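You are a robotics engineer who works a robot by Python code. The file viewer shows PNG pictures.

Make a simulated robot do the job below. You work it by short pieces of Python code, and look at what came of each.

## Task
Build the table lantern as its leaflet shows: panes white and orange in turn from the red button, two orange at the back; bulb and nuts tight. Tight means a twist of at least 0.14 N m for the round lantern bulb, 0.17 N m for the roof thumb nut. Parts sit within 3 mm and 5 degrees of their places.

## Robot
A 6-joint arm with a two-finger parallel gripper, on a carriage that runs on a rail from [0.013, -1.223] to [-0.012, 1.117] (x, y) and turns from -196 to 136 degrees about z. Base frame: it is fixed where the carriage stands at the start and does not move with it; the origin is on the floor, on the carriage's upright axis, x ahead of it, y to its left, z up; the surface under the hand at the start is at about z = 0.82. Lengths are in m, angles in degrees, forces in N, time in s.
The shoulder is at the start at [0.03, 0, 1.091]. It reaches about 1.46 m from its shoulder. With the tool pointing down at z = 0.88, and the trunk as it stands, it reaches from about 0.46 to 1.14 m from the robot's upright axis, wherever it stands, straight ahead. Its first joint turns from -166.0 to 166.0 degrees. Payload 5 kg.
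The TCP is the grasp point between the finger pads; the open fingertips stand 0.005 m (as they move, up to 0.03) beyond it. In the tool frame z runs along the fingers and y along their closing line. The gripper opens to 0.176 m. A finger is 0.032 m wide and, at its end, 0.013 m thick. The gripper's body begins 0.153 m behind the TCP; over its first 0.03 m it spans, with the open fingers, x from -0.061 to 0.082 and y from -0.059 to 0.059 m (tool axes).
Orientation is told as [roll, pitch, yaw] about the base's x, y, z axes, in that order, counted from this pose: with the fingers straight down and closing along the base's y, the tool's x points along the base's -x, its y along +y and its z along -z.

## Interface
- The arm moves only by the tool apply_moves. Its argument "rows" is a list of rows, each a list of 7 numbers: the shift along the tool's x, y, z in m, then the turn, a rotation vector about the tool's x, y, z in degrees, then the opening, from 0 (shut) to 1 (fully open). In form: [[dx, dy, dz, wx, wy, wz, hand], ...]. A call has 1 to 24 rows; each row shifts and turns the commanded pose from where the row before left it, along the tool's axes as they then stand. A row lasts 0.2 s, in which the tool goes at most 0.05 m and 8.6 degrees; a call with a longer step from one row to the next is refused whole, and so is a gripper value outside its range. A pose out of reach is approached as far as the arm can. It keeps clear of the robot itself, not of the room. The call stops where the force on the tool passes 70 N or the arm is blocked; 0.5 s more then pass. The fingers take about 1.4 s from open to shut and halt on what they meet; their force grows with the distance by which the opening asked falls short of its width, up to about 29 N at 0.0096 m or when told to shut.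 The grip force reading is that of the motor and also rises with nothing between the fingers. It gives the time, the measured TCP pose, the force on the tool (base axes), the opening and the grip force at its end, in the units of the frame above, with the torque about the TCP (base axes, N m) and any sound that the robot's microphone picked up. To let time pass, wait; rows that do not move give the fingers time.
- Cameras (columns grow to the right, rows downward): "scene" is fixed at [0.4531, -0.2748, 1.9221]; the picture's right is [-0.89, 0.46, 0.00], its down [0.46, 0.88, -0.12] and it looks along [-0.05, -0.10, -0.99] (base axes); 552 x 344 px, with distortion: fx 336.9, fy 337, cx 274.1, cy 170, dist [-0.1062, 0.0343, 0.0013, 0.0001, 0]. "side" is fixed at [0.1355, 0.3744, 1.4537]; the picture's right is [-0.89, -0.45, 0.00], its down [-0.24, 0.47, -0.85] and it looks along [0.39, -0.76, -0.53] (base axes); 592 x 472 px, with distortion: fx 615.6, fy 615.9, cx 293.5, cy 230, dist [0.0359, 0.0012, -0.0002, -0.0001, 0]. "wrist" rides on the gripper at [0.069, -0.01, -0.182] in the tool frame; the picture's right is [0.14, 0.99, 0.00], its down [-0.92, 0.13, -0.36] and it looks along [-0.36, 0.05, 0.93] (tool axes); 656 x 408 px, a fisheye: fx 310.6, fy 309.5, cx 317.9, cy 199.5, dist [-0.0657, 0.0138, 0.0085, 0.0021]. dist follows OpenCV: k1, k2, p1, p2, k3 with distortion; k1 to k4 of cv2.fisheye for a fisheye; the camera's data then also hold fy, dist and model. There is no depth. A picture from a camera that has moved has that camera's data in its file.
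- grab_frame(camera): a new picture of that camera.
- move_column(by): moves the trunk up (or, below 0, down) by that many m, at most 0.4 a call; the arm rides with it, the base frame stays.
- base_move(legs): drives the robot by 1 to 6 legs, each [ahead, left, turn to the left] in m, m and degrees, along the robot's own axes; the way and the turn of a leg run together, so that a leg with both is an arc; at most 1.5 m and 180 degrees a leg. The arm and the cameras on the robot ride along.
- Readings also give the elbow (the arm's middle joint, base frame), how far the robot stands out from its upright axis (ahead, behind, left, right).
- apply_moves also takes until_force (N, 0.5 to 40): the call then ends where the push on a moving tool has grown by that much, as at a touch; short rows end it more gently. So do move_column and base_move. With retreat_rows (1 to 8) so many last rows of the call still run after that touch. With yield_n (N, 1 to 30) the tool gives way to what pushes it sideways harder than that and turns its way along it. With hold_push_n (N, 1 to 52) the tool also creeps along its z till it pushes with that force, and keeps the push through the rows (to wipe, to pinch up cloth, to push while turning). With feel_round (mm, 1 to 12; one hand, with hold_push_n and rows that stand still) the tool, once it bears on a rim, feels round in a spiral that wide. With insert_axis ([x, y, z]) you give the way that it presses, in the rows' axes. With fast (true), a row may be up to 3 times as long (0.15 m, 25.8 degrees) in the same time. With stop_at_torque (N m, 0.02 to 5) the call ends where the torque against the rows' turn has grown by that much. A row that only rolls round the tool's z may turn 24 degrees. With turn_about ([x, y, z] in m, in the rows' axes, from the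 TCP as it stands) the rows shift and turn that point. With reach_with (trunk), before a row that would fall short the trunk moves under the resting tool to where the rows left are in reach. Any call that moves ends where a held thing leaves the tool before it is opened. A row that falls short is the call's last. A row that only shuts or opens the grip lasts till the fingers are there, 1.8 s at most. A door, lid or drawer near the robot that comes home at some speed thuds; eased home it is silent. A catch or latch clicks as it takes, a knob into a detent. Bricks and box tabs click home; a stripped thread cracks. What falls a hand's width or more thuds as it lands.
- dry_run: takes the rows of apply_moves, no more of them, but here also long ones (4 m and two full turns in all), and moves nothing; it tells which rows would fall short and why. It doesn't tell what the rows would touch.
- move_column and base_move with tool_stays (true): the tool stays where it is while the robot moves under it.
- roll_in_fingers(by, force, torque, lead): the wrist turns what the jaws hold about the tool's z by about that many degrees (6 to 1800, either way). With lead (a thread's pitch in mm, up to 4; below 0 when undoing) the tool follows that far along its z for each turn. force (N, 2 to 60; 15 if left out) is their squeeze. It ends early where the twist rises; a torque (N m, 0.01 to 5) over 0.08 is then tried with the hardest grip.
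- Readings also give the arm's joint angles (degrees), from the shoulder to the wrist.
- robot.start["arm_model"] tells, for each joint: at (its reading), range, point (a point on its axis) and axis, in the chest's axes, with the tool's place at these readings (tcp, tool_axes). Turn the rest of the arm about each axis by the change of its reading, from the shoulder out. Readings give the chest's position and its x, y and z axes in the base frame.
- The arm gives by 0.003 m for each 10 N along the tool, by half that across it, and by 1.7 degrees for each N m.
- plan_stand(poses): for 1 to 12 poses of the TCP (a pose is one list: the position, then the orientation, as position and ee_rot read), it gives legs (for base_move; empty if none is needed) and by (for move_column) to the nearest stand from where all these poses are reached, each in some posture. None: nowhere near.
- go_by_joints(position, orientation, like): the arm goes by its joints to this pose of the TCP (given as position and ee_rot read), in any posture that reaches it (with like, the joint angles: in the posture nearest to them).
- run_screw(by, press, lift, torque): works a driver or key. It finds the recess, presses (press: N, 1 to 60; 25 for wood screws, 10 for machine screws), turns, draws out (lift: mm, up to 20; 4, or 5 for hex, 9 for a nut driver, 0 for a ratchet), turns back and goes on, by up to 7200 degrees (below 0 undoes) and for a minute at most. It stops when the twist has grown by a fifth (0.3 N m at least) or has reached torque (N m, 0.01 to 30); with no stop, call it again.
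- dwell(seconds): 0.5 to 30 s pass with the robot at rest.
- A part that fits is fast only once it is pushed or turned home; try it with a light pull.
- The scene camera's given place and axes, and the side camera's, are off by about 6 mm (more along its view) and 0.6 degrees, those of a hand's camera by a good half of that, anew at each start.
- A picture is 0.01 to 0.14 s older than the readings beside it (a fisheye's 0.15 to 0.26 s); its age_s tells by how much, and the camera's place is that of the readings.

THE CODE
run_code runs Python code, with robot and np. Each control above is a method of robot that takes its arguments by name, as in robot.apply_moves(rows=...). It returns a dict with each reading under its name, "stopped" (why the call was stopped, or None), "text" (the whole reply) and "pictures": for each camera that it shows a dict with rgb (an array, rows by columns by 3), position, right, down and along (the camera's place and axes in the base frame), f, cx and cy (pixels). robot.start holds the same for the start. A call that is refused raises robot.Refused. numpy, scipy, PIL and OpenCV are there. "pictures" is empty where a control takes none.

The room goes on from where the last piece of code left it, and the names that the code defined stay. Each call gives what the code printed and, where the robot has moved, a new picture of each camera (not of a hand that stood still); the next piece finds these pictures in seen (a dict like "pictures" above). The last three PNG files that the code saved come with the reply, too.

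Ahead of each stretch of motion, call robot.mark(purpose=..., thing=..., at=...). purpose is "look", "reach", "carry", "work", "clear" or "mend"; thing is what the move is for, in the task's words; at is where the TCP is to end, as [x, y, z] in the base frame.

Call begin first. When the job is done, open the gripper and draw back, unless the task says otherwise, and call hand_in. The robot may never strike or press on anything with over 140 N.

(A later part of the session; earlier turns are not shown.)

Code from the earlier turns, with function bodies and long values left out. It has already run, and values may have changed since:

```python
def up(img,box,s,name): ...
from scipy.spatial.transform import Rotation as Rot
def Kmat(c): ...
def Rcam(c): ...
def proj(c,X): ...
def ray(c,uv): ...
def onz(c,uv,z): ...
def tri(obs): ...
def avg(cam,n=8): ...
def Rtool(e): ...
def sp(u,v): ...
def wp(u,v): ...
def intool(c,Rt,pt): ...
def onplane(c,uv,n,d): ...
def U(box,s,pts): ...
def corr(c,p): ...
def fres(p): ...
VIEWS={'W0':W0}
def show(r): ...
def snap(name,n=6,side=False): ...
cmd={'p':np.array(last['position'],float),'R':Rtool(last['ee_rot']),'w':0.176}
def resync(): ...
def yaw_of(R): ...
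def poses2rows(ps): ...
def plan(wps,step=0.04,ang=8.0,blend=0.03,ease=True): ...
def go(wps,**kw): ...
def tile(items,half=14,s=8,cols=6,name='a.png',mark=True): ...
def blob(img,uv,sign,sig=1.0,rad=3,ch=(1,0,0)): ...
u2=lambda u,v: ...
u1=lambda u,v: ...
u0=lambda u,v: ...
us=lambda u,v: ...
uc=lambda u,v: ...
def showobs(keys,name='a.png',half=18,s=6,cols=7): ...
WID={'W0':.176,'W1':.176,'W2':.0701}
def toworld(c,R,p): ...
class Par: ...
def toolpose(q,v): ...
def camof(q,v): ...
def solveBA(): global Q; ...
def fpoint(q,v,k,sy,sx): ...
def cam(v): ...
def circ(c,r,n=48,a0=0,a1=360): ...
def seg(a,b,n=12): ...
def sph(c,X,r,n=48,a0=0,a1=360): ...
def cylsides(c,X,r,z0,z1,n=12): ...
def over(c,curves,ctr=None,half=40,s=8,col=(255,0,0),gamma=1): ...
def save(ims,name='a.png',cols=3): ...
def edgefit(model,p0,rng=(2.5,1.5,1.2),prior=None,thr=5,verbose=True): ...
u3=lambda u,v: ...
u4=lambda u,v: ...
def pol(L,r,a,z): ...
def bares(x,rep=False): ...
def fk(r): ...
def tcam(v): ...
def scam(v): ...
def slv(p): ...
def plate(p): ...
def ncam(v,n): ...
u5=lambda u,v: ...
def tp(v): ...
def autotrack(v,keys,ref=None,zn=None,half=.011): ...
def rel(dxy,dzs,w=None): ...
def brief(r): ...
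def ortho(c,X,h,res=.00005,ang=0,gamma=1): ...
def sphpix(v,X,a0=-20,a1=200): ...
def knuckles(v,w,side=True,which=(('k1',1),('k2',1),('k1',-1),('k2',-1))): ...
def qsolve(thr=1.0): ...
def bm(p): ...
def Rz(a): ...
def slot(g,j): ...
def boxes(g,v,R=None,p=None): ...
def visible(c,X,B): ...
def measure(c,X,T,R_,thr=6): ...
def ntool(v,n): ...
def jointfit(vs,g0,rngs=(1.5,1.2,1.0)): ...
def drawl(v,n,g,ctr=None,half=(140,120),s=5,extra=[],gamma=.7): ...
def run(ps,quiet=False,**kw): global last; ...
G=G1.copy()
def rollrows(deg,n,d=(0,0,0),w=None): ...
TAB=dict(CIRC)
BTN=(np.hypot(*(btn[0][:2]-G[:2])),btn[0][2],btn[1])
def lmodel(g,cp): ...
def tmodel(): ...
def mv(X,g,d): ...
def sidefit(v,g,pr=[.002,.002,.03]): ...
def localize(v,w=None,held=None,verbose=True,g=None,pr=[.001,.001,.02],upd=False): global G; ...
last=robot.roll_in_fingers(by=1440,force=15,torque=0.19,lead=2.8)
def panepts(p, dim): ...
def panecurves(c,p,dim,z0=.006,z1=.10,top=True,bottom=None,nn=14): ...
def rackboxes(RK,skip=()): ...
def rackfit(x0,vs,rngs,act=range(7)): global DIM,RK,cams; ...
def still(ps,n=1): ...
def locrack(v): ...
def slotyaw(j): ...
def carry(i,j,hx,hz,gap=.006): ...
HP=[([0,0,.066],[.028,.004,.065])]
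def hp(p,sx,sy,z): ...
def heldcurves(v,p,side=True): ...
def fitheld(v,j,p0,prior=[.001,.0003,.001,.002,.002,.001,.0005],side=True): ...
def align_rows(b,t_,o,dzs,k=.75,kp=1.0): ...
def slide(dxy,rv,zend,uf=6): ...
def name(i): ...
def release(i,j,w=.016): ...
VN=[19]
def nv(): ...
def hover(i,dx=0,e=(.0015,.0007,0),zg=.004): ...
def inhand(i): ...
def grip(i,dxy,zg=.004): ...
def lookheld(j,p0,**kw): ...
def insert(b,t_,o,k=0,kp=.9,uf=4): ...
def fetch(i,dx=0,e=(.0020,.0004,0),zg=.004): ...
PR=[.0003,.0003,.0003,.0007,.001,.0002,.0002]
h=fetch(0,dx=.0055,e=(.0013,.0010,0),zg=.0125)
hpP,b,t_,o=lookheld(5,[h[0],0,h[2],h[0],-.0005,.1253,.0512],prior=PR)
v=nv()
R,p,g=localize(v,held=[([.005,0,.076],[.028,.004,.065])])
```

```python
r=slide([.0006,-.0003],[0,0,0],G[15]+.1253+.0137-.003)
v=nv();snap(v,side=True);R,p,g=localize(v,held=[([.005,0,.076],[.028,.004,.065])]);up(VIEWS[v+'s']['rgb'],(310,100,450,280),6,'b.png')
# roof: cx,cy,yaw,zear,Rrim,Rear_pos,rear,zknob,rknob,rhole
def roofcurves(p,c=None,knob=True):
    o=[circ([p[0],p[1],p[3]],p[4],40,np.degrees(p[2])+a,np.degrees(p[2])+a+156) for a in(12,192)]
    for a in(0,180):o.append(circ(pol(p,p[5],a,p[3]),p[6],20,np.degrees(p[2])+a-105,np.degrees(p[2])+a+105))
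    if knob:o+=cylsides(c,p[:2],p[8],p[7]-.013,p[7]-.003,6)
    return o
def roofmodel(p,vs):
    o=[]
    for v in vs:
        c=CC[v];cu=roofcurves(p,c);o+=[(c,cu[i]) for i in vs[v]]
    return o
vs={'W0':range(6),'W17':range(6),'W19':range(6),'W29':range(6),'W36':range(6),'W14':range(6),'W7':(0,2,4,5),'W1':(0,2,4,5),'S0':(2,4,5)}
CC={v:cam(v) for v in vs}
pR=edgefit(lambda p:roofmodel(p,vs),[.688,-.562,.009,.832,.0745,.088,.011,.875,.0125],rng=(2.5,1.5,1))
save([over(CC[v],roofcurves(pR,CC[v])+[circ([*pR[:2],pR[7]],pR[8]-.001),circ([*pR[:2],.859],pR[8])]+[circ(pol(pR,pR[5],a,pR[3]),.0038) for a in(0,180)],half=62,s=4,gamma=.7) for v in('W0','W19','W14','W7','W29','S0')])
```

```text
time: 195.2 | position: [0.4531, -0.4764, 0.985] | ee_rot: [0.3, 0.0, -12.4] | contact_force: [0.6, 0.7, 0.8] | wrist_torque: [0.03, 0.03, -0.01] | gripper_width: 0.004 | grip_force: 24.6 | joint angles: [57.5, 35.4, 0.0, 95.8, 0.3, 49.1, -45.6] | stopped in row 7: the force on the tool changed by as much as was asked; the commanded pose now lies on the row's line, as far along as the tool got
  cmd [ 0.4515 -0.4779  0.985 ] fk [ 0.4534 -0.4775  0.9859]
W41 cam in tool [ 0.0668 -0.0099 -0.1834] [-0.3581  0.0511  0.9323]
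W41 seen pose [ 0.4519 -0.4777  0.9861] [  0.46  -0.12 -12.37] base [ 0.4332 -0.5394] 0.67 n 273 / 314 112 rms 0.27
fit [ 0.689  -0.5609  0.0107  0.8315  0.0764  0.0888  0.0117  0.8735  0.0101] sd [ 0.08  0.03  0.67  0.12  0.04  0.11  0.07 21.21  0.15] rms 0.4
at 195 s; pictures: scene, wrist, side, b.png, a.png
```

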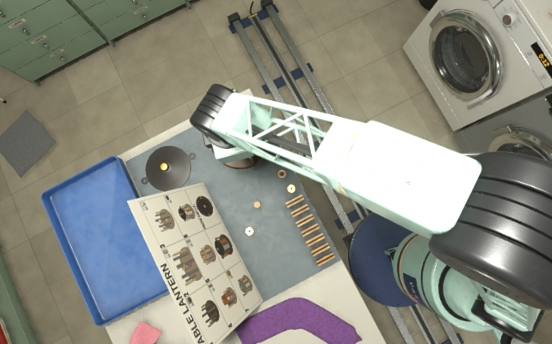

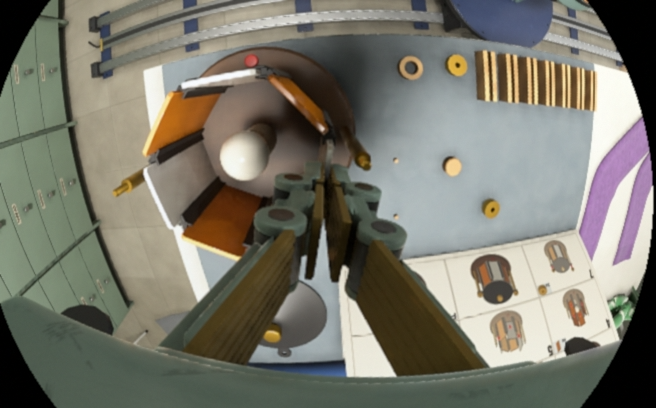

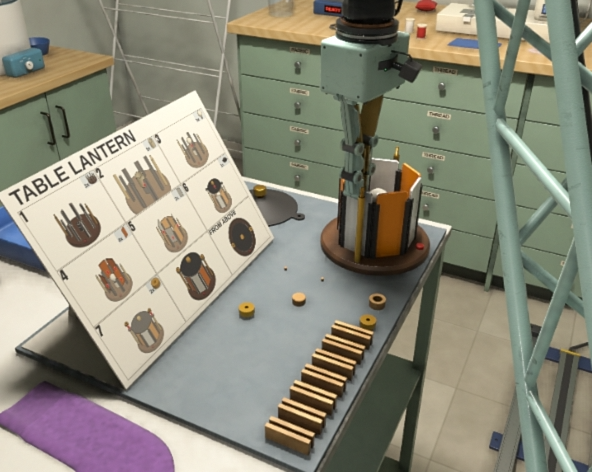

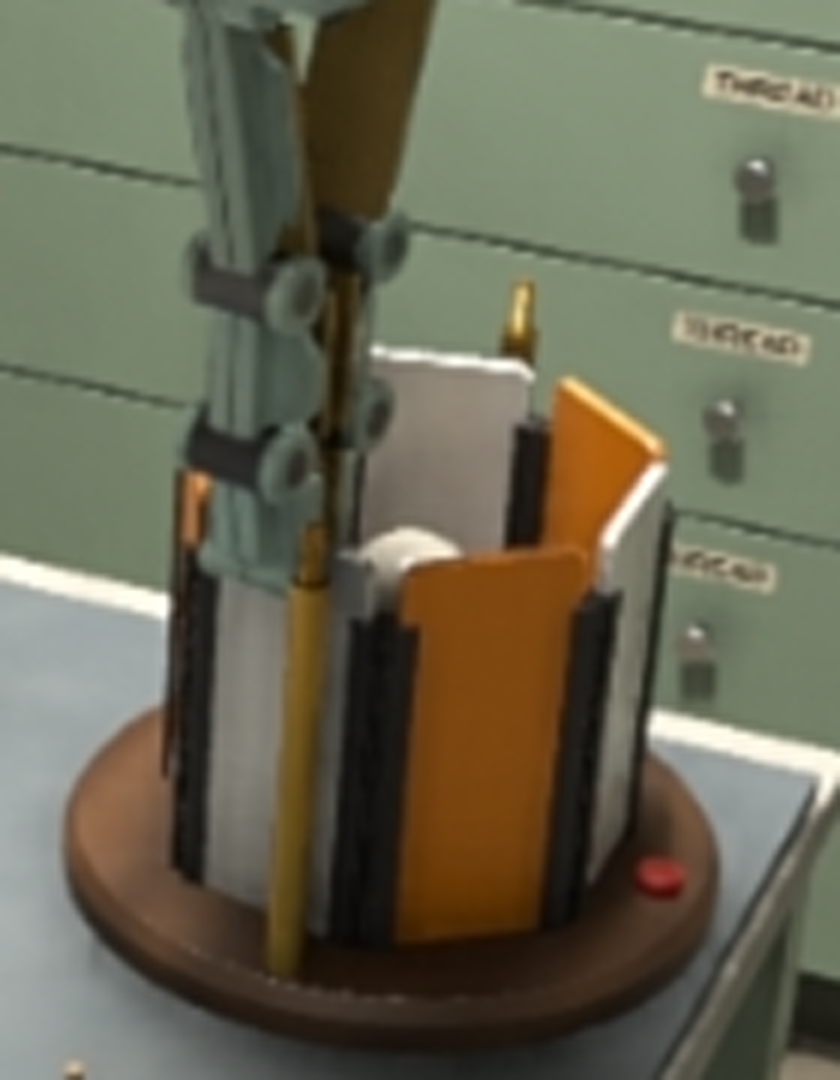

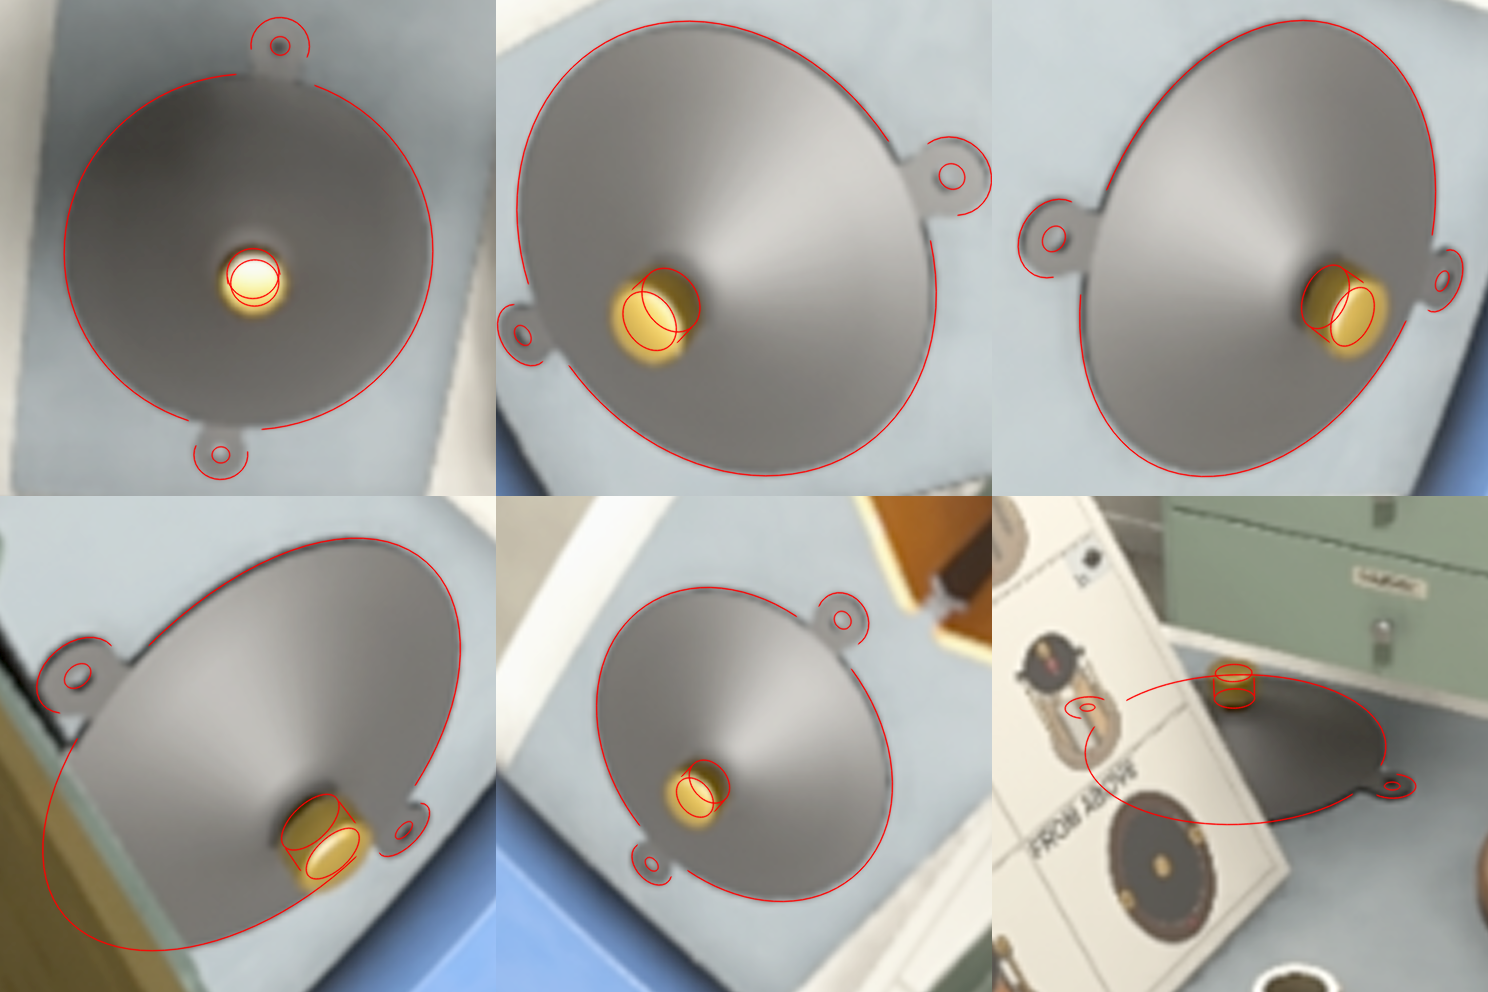

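```python
release(0,5,w=.0126)
p=cmd['p'];y=yaw_of(cmd['R']);K=np.array([pR[0],pR[1],.889])-[.0003,.0005,0]
ps=still(plan([([p[0],p[1],1.03],y,None),([p[0]+.005,p[1],1.07],y+6,.018),([K[0]-.03,K[1]-.003,1.06],72,.042),([K[0],K[1],1.0],90.6,.042),([K[0],K[1],.925],90.6,.042)],blend=.035))
t=robot.dry_run(rows=poses2rows(ps+[(K,ps[-1][1],.04),(K+[0,0,.19],ps[-1][1],.04)]))['text'];print(len(ps),t);assert 'every row' in t
robot.mark(purpose='reach',thing='lantern roof',at=[float(x) for x in K])
run(ps)
v=nv();snap(v,side=True);WID[v]=last['gripper_width'];Q['n'+v]=np.array([0,-.0005,.0005,0,0,0]);c=cam(v);print(v)
save(over(c,roofcurves(pR,c)+[circ([*pR[:2],.875],.012)]+[circ(pol(pR,.088,a,pR[3]),.0038) for a in(0,180)],half=(135,100),s=5,gamma=.8))
up(VIEWS[v+'s']['rgb'],(310,130,450,280),7,'b.png')
```

```text
time: 195.9 | position: [0.4521, -0.4759, 0.986] | ee_rot: [0.3, -0.1, -12.4] | contact_force: [0.0, 0.2, -0.7] | mean force: [0.31, 0.0, -0.05] | wrist_torque: [0.0, 0.02, 0.02] | gripper_width: 0.013 | grip_force: 0.0 | joint angles: [57.6, 35.3, 0.0, 95.9, 0.3, 49.1, -45.6]
  cmd [ 0.4515 -0.4779  0.985 ] fk [ 0.4518 -0.4775  0.9867]
19 every row is in reach
time: 200.0 | position: [0.6907, -0.5618, 0.9257] | ee_rot: [0.1, 0.2, 90.6] | contact_force: [0.7, 0.2, 0.8] | wrist_torque: [-0.01, -0.03, -0.02] | gripper_width: 0.04 | grip_force: 0.0 | joint angles: [48.6, 55.7, 0.0, 59.7, -0.1, 64.6, -139.3]
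  cmd [ 0.6887 -0.5614  0.925 ] fk [ 0.6899 -0.5639  0.9263]
W42 cam in tool [ 0.0708 -0.0089 -0.1832] [-0.3616  0.0501  0.9309]
W42
at 200 s; pictures: scene, wrist, side, a.png, b.png
```

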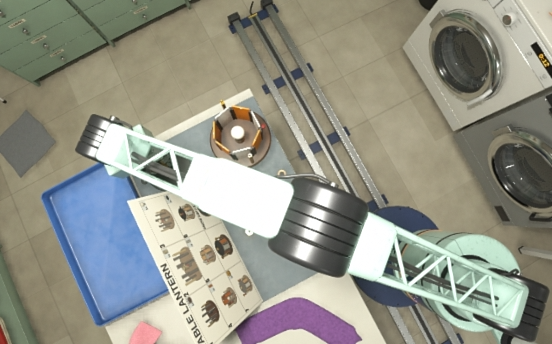

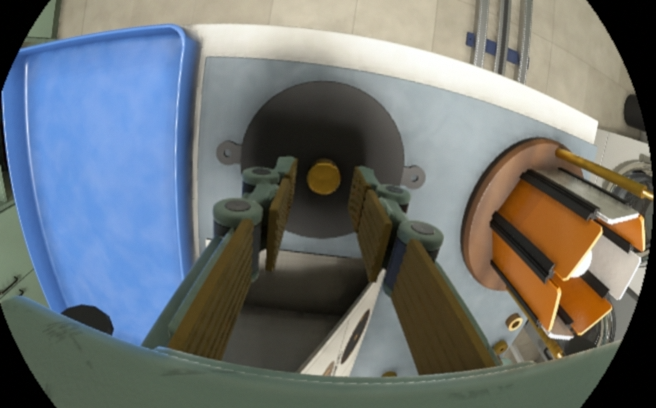

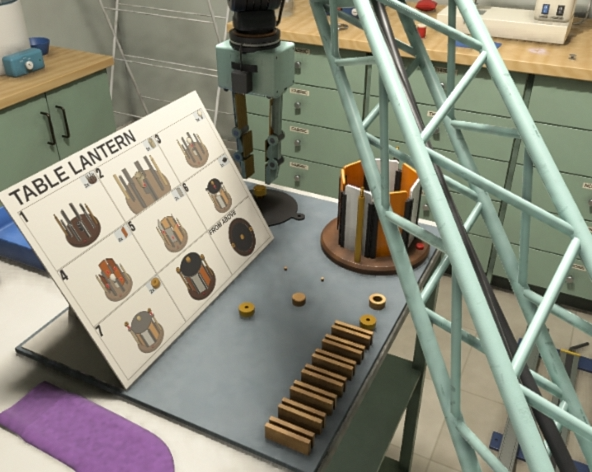

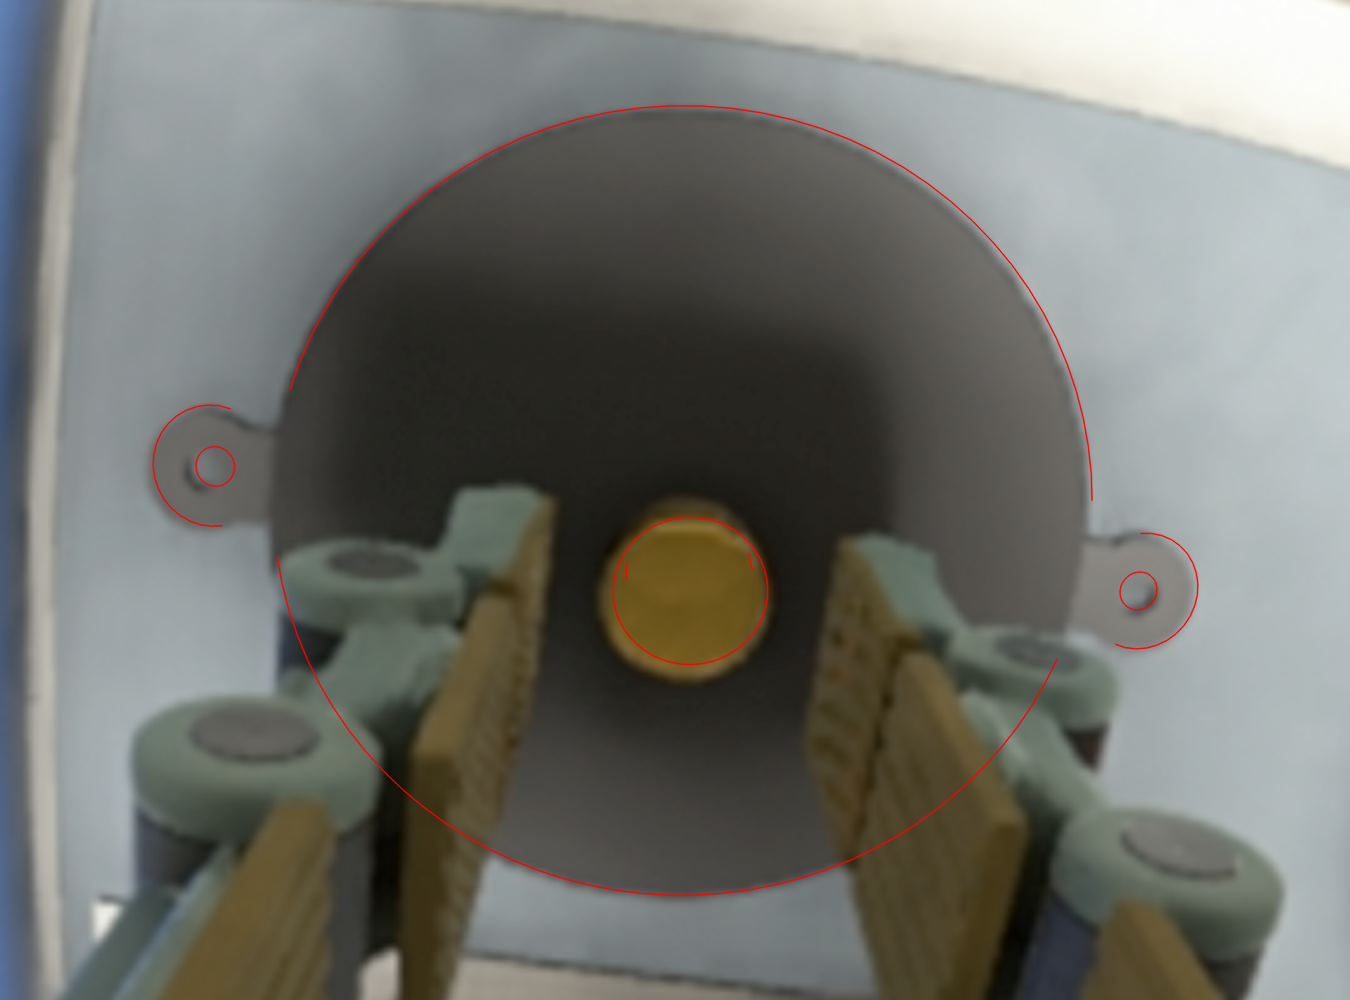

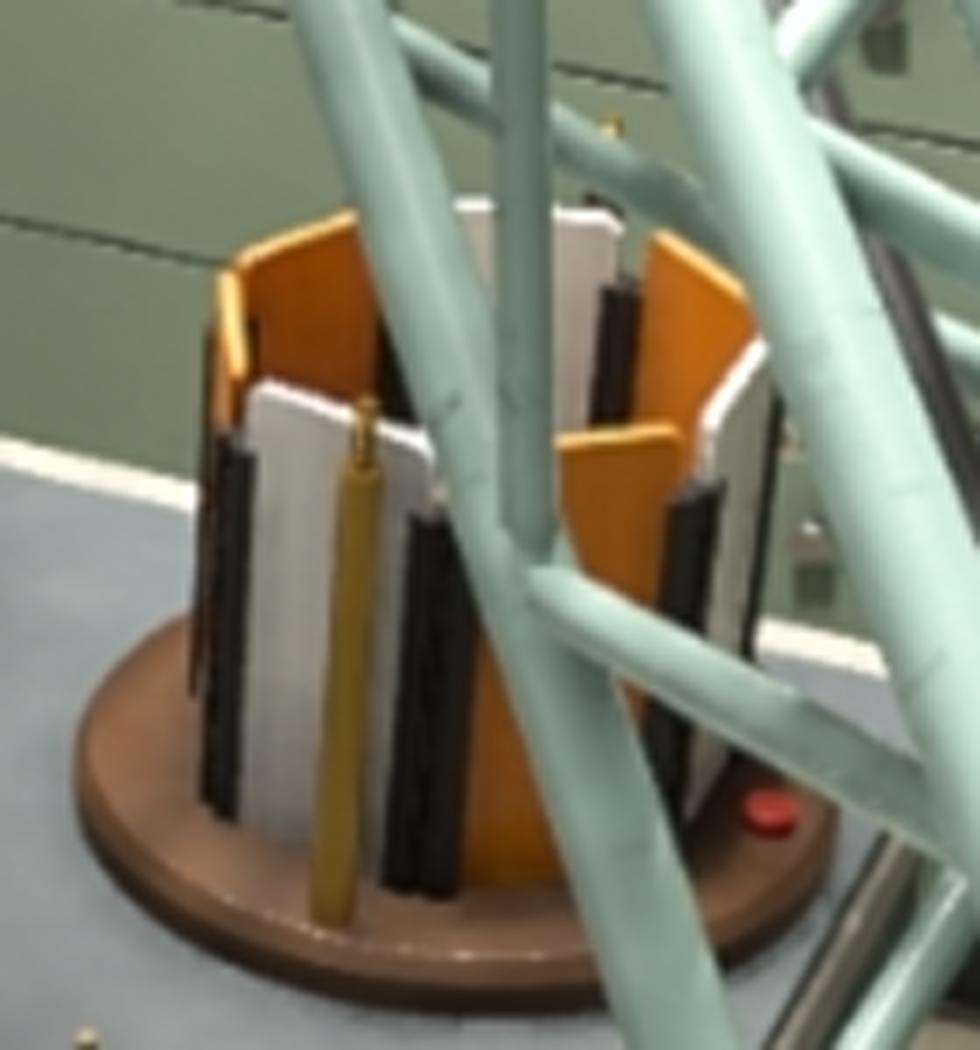

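```python
def rtool(p,v):
    # roof in the tool frame: x,y,z of the ear plane, yaw, tilt about y, tilt about x
    M=Rot.from_rotvec([p[5],p[4],p[3]]).as_matrix();f=lambda k:k@M.T+p[:3];c=tcam(v)
    cu=[circ([0,0,.0015],pR[4],50,-75,75),circ([0,0,0],pR[4],14,166,194),circ([0,pR[5],0],pR[6],20,20,170),circ([0,-pR[5],0],pR[6],20,190,340)]
    return [(c,f(k)) for k in cu]
R,p=toolpose(Q,'W42');q0=np.r_[R.T@(np.array([pR[0],pR[1],pR[3]])-p),0,0,0];print(q0)
q=edgefit(lambda p:rtool(p,'W42'),q0,prior=[.002,.002,.002,.01,.003,.003]);d=R@q[:3];print(d)
ps=plan([(cmd['p']+[.8*d[0],.8*d[1],d[2]+.0585],None,.038)],step=.012);ps+=[(ps[-1][0],ps[-1][1],w) for w in(.029,.012)]
run(ps)
v=nv();snap(v,side=True);WID[v]=last['gripper_width'];Q['n'+v]=np.array([0,-.0005,.0005,0,0,0]);print(v)
q=edgefit(lambda p:rtool(p,v),[0,0,.0585,0,0,0],rng=(3,2,1.2,1),prior=[.003,.003,.003,.02,.005,.005])
save(over(tcam(v),[k for c,k in rtool(q,v)],half=(135,100),s=5,gamma=.8))
up(VIEWS[v+'s']['rgb'],(220,140,320,235),8,'b.png')
```

```text
[-0.0018  0.0016  0.0947  0.      0.      0.    ]
fit [-0.0024  0.0007  0.0935 -0.0023  0.0069  0.0026] sd [0.06 0.08 0.15 1.41 3.86 2.95] rms 0.21
[-0.0009  0.0021 -0.0935]
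time: 202.3 | position: [0.6888, -0.5603, 0.8915] | ee_rot: [-0.3, 0.2, 90.5] | contact_force: [-0.4, 0.2, 0.5] | mean force: [-0.04, 0.05, -0.06] | wrist_torque: [0.06, -0.07, -0.02] | gripper_width: 0.0258 | grip_force: 28.7 | joint angles: [48.5, 56.7, 0.0, 62.0, 0.0, 61.1, -139.3]
  cmd [ 0.688  -0.5597  0.89  ] fk [ 0.6896 -0.5602  0.8909]
W43 cam in tool [ 0.067  -0.0105 -0.1823] [-0.3581  0.052   0.9322]
W43
fit [ 0.0003  0.0002  0.0591 -0.0023  0.0033 -0.0015] sd [0.05 0.08 0.11 1.25 2.8  2.6 ] rms 0.16
at 202 s; pictures: scene, wrist, side, a.png, b.png
```

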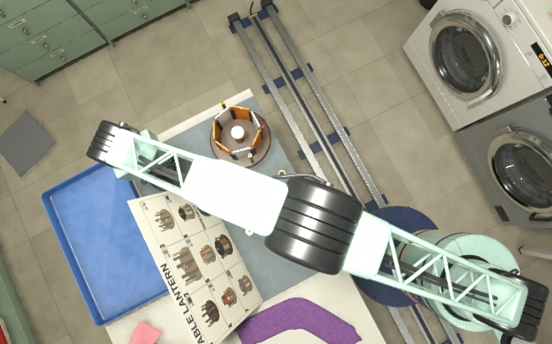

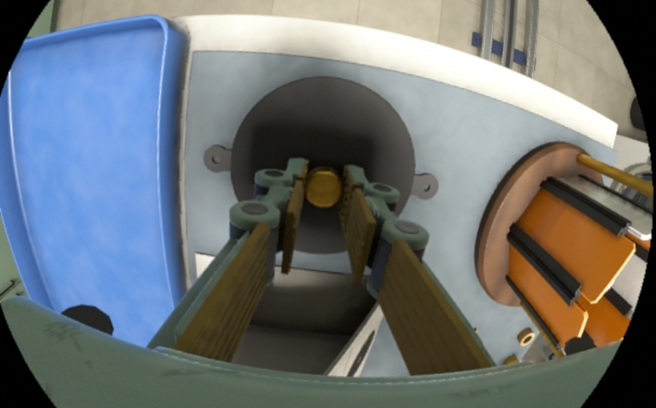

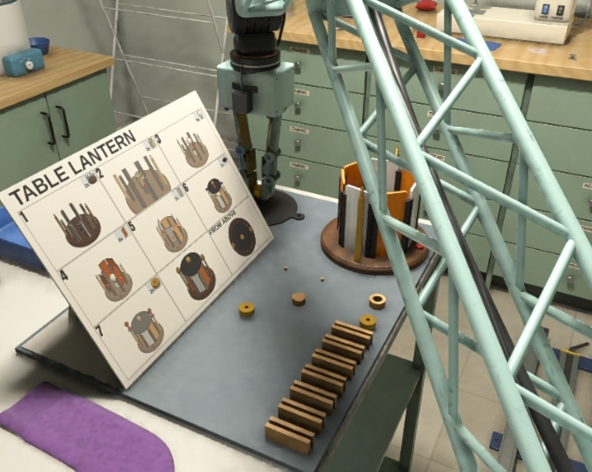

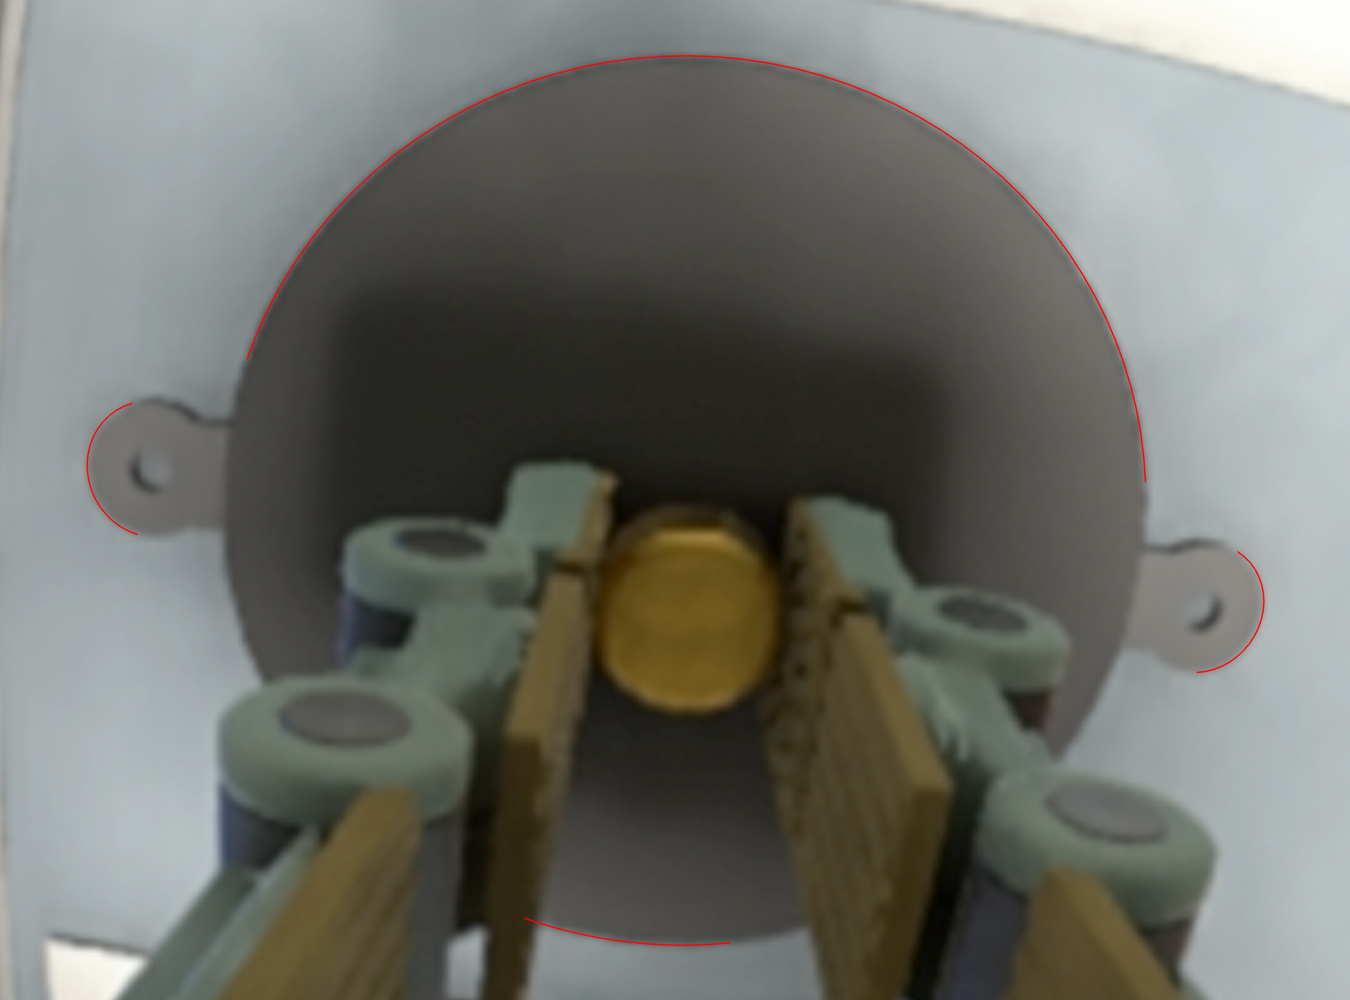

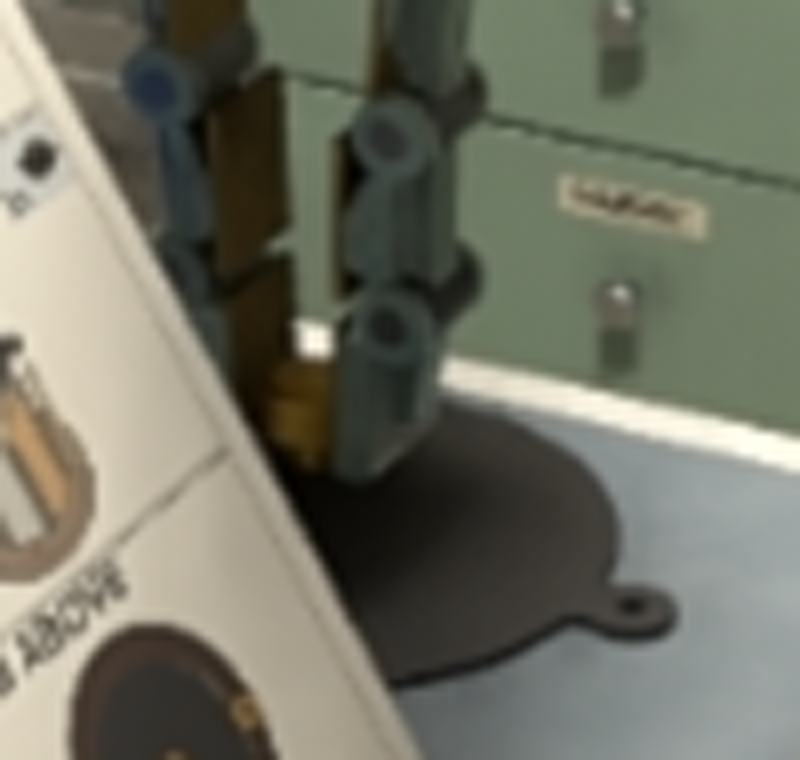

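```python
p=cmd['p'];T_=np.array([G[0]-.0003,G[1]-.0005,1.058])
robot.mark(purpose='carry',thing='lantern roof',at=[float(G[0]),float(G[1]),1.035])
run(still(plan([([p[0]-.002,p[1]-.003,.97],90.6,None),([p[0]-.04,p[1]-.005,1.085],82,None),([T_[0]+.005,T_[1],1.085],3,None),(T_,.8,None)],blend=.04,step=.035)))
v=nv();snap(v,side=True);print(v)
q=edgefit(lambda p:rtool(p,v),q,rng=(3,2,1.2,1),prior=[.003,.003,.003,.02,.01,.01])
save(over(tcam(v),[k for c,k in rtool(q,v)],half=(135,100),s=5,gamma=.8))
up(VIEWS[v+'s']['rgb'],(320,110,440,230),8,'b.png')
```

```text
time: 206.4 | position: [0.4313, -0.5387, 1.0596] | ee_rot: [-0.3, 0.0, 0.6] | contact_force: [0.5, -0.2, -1.8] | wrist_torque: [-0.01, 0.02, 0.01] | gripper_width: 0.0258 | grip_force: 28.8 | joint angles: [60.8, 35.1, 0.0, 85.9, -0.2, 58.9, -61.6]
  cmd [ 0.4333 -0.5396  1.058 ] fk [ 0.4327 -0.5391  1.0604]
W44 cam in tool [ 0.0664 -0.0097 -0.1832] [-0.3575  0.0522  0.9324]
W44
fit [ 0.0002  0.      0.0592 -0.0033  0.0066 -0.0014] sd [0.06 0.1  0.12 1.27 3.02 3.  ] rms 0.17
at 206 s; pictures: scene, wrist, side, a.png, b.png
```

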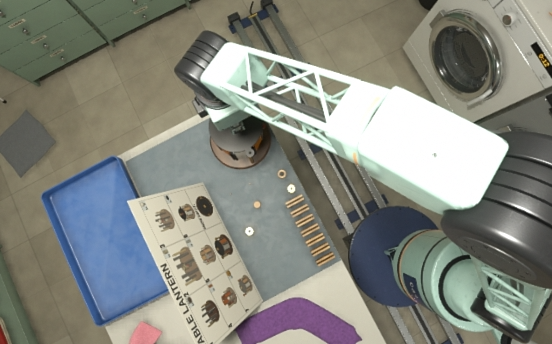

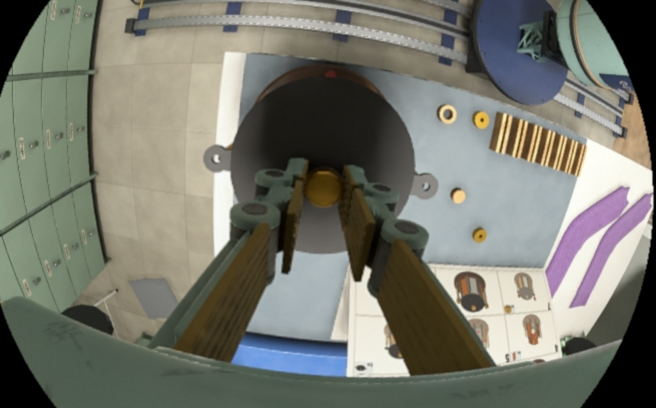

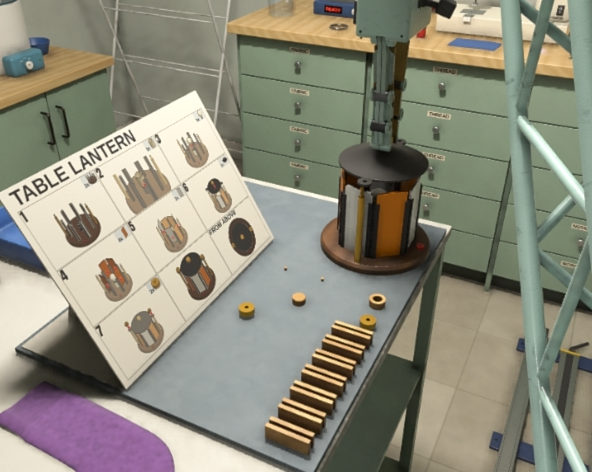

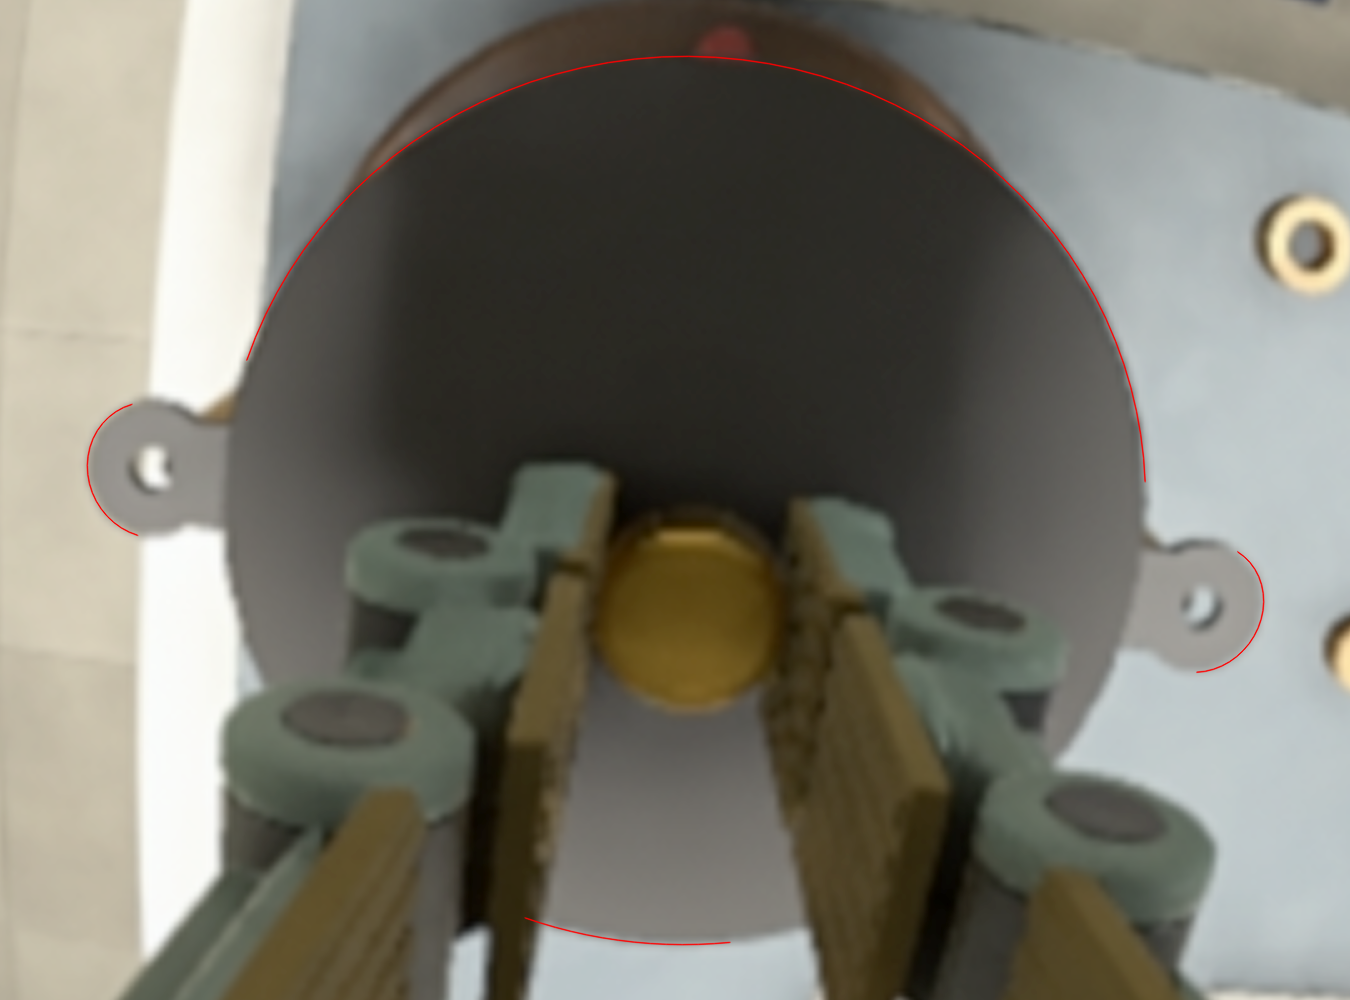

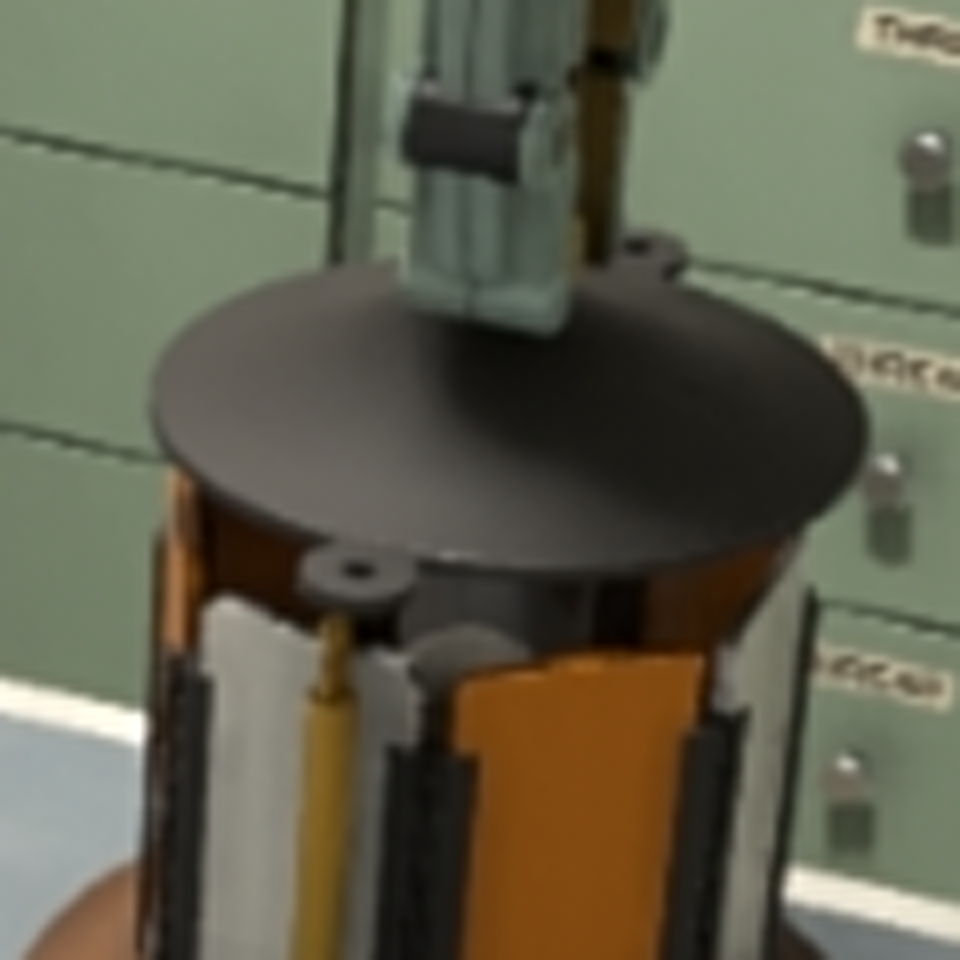

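```python
v='W44';WID[v]=.0258
sc=cam(v+'s');a=lambda u,v_:U((320,110),8,[(u,v_)])[0]
hN=blob(sc['rgb'],a(358,570),-1,1.3,2,ch=(1,1,1));hS=blob(sc['rgb'],a(637,247),-1,1.1,1.5,ch=(1,1,1))
Mq=Rot.from_rotvec([q[5],q[4],q[3]]).as_matrix()
def mod(n):
    c=ncam(v,n);R,p=ntool(v,n);f=lambda k:(k@Mq.T+q[:3])@R.T+p
    o=[(c,circ(o_,r_,28)) for o_,r_ in TAB.values()]+[(c,circ(pol(G,BTN[0],180,BTN[1]),BTN[2],12,110,250))]
    o+=[(sc,f(circ([0,0,.0015],pR[4],20,a0,a1))) for a0,a1 in((-10,50),(170,235))]+[(sc,f(circ([0,pR[5],.0015],pR[6],20,0,210)))]
    return o
n=edgefit(mod,[.0005,-.0003,.0005,0,0,0],rng=(2.5,1.5,1,1),prior=[.0008]*3+[.002]*3);Q['n'+v]=n;R,p=tp(v)
f=lambda k:(np.atleast_2d(k)@Mq.T+q[:3])@R.T+p
HN=f([0,.088,0])[0];HS=f([0,-.088,0])[0];SN=pol(G,G[10],90,G[12]);SS=pol(G,G[10],-90,G[12])
print('hole-stud N',(HN-SN)*1000,'S',(HS-SS)*1000);print('side px residual',proj(sc,HN)-hN,proj(sc,HS)-hS)
c=cam(v)
save([over(c,[circ(S_,.0022),circ(H_,.004),seg(S_,S_-[0,0,.14])],ctr=proj(c,H_)[0],half=22,s=10) for S_,H_ in((SS,HS),(SN,HN))]+[over(sc,[circ(S_,.0022),circ(H_,.004),seg(S_+[0,0,.015],S_-[0,0,.14])],ctr=proj(sc,S_)[0],half=22,s=10,gamma=.7) for S_,H_ in((SS,HS),(SN,HN))],cols=2)
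```

```text
fit [ 0.0001 -0.0023  0.0024  0.0039 -0.0012  0.0004] sd [0.24 0.35 0.22 1.29 1.01 0.72] rms 0.29
W44 [ 0.4314 -0.541   1.062 ] [-0.08 -0.07  0.62]
hole-stud N [-2.6128 -2.044  12.4709] S [-2.1355 -1.8611 12.4539]
side px residual [[ 0.0966 -0.3603]] [[-0.3658 -0.3735]]
at 206 s; pictures: a.png
```

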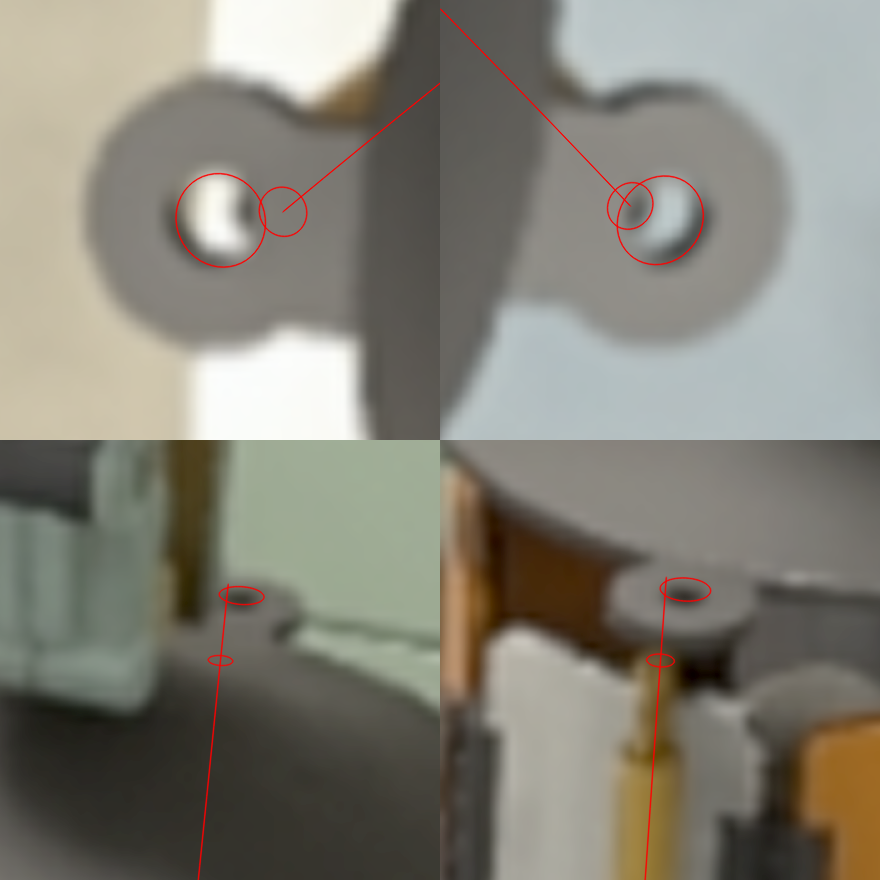

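```python
r=run(rel([.0018,.0006],[.002,.0025,.002,.002,.002,.003,.004,.004,.003,.002,.002,.002]),until_force=4.5)
v=nv();snap(v,side=True);print(v)
q2=edgefit(lambda p:rtool(p,v),q,rng=(3,2,1.2,1),prior=[.003,.003,.003,.02,.01,.01])
save(over(tcam(v),[k for c,k in rtool(q2,v)],half=(135,100),s=5,gamma=.8))
up(VIEWS[v+'s']['rgb'],(320,110,440,230),8,'b.png')
```

```text
time: 209.2 | position: [0.4358, -0.5376, 1.0341] | ee_rot: [-0.3, -0.1, 0.6] | contact_force: [-1.0, 0.0, -0.3] | wrist_torque: [-0.04, -0.02, -0.01] | gripper_width: 0.0258 | grip_force: 28.5 | joint angles: [60.6, 36.1, 0.0, 87.2, -0.1, 56.5, -61.4] | stopped in row 11: the force on the tool changed by as much as was asked; the commanded pose now lies on the row's line, as far along as the tool got
  cmd [ 0.4351 -0.539   1.0341] fk [ 0.4361 -0.5381  1.0362]
W45 cam in tool [ 0.0679 -0.0102 -0.1831] [-0.3571  0.0511  0.9327]
W45
fit [ 0.0002  0.      0.0591 -0.0031  0.0083 -0.0034] sd [0.06 0.1  0.12 1.34 3.07 3.1 ] rms 0.2
at 209 s; pictures: scene, wrist, side, a.png, b.png
```

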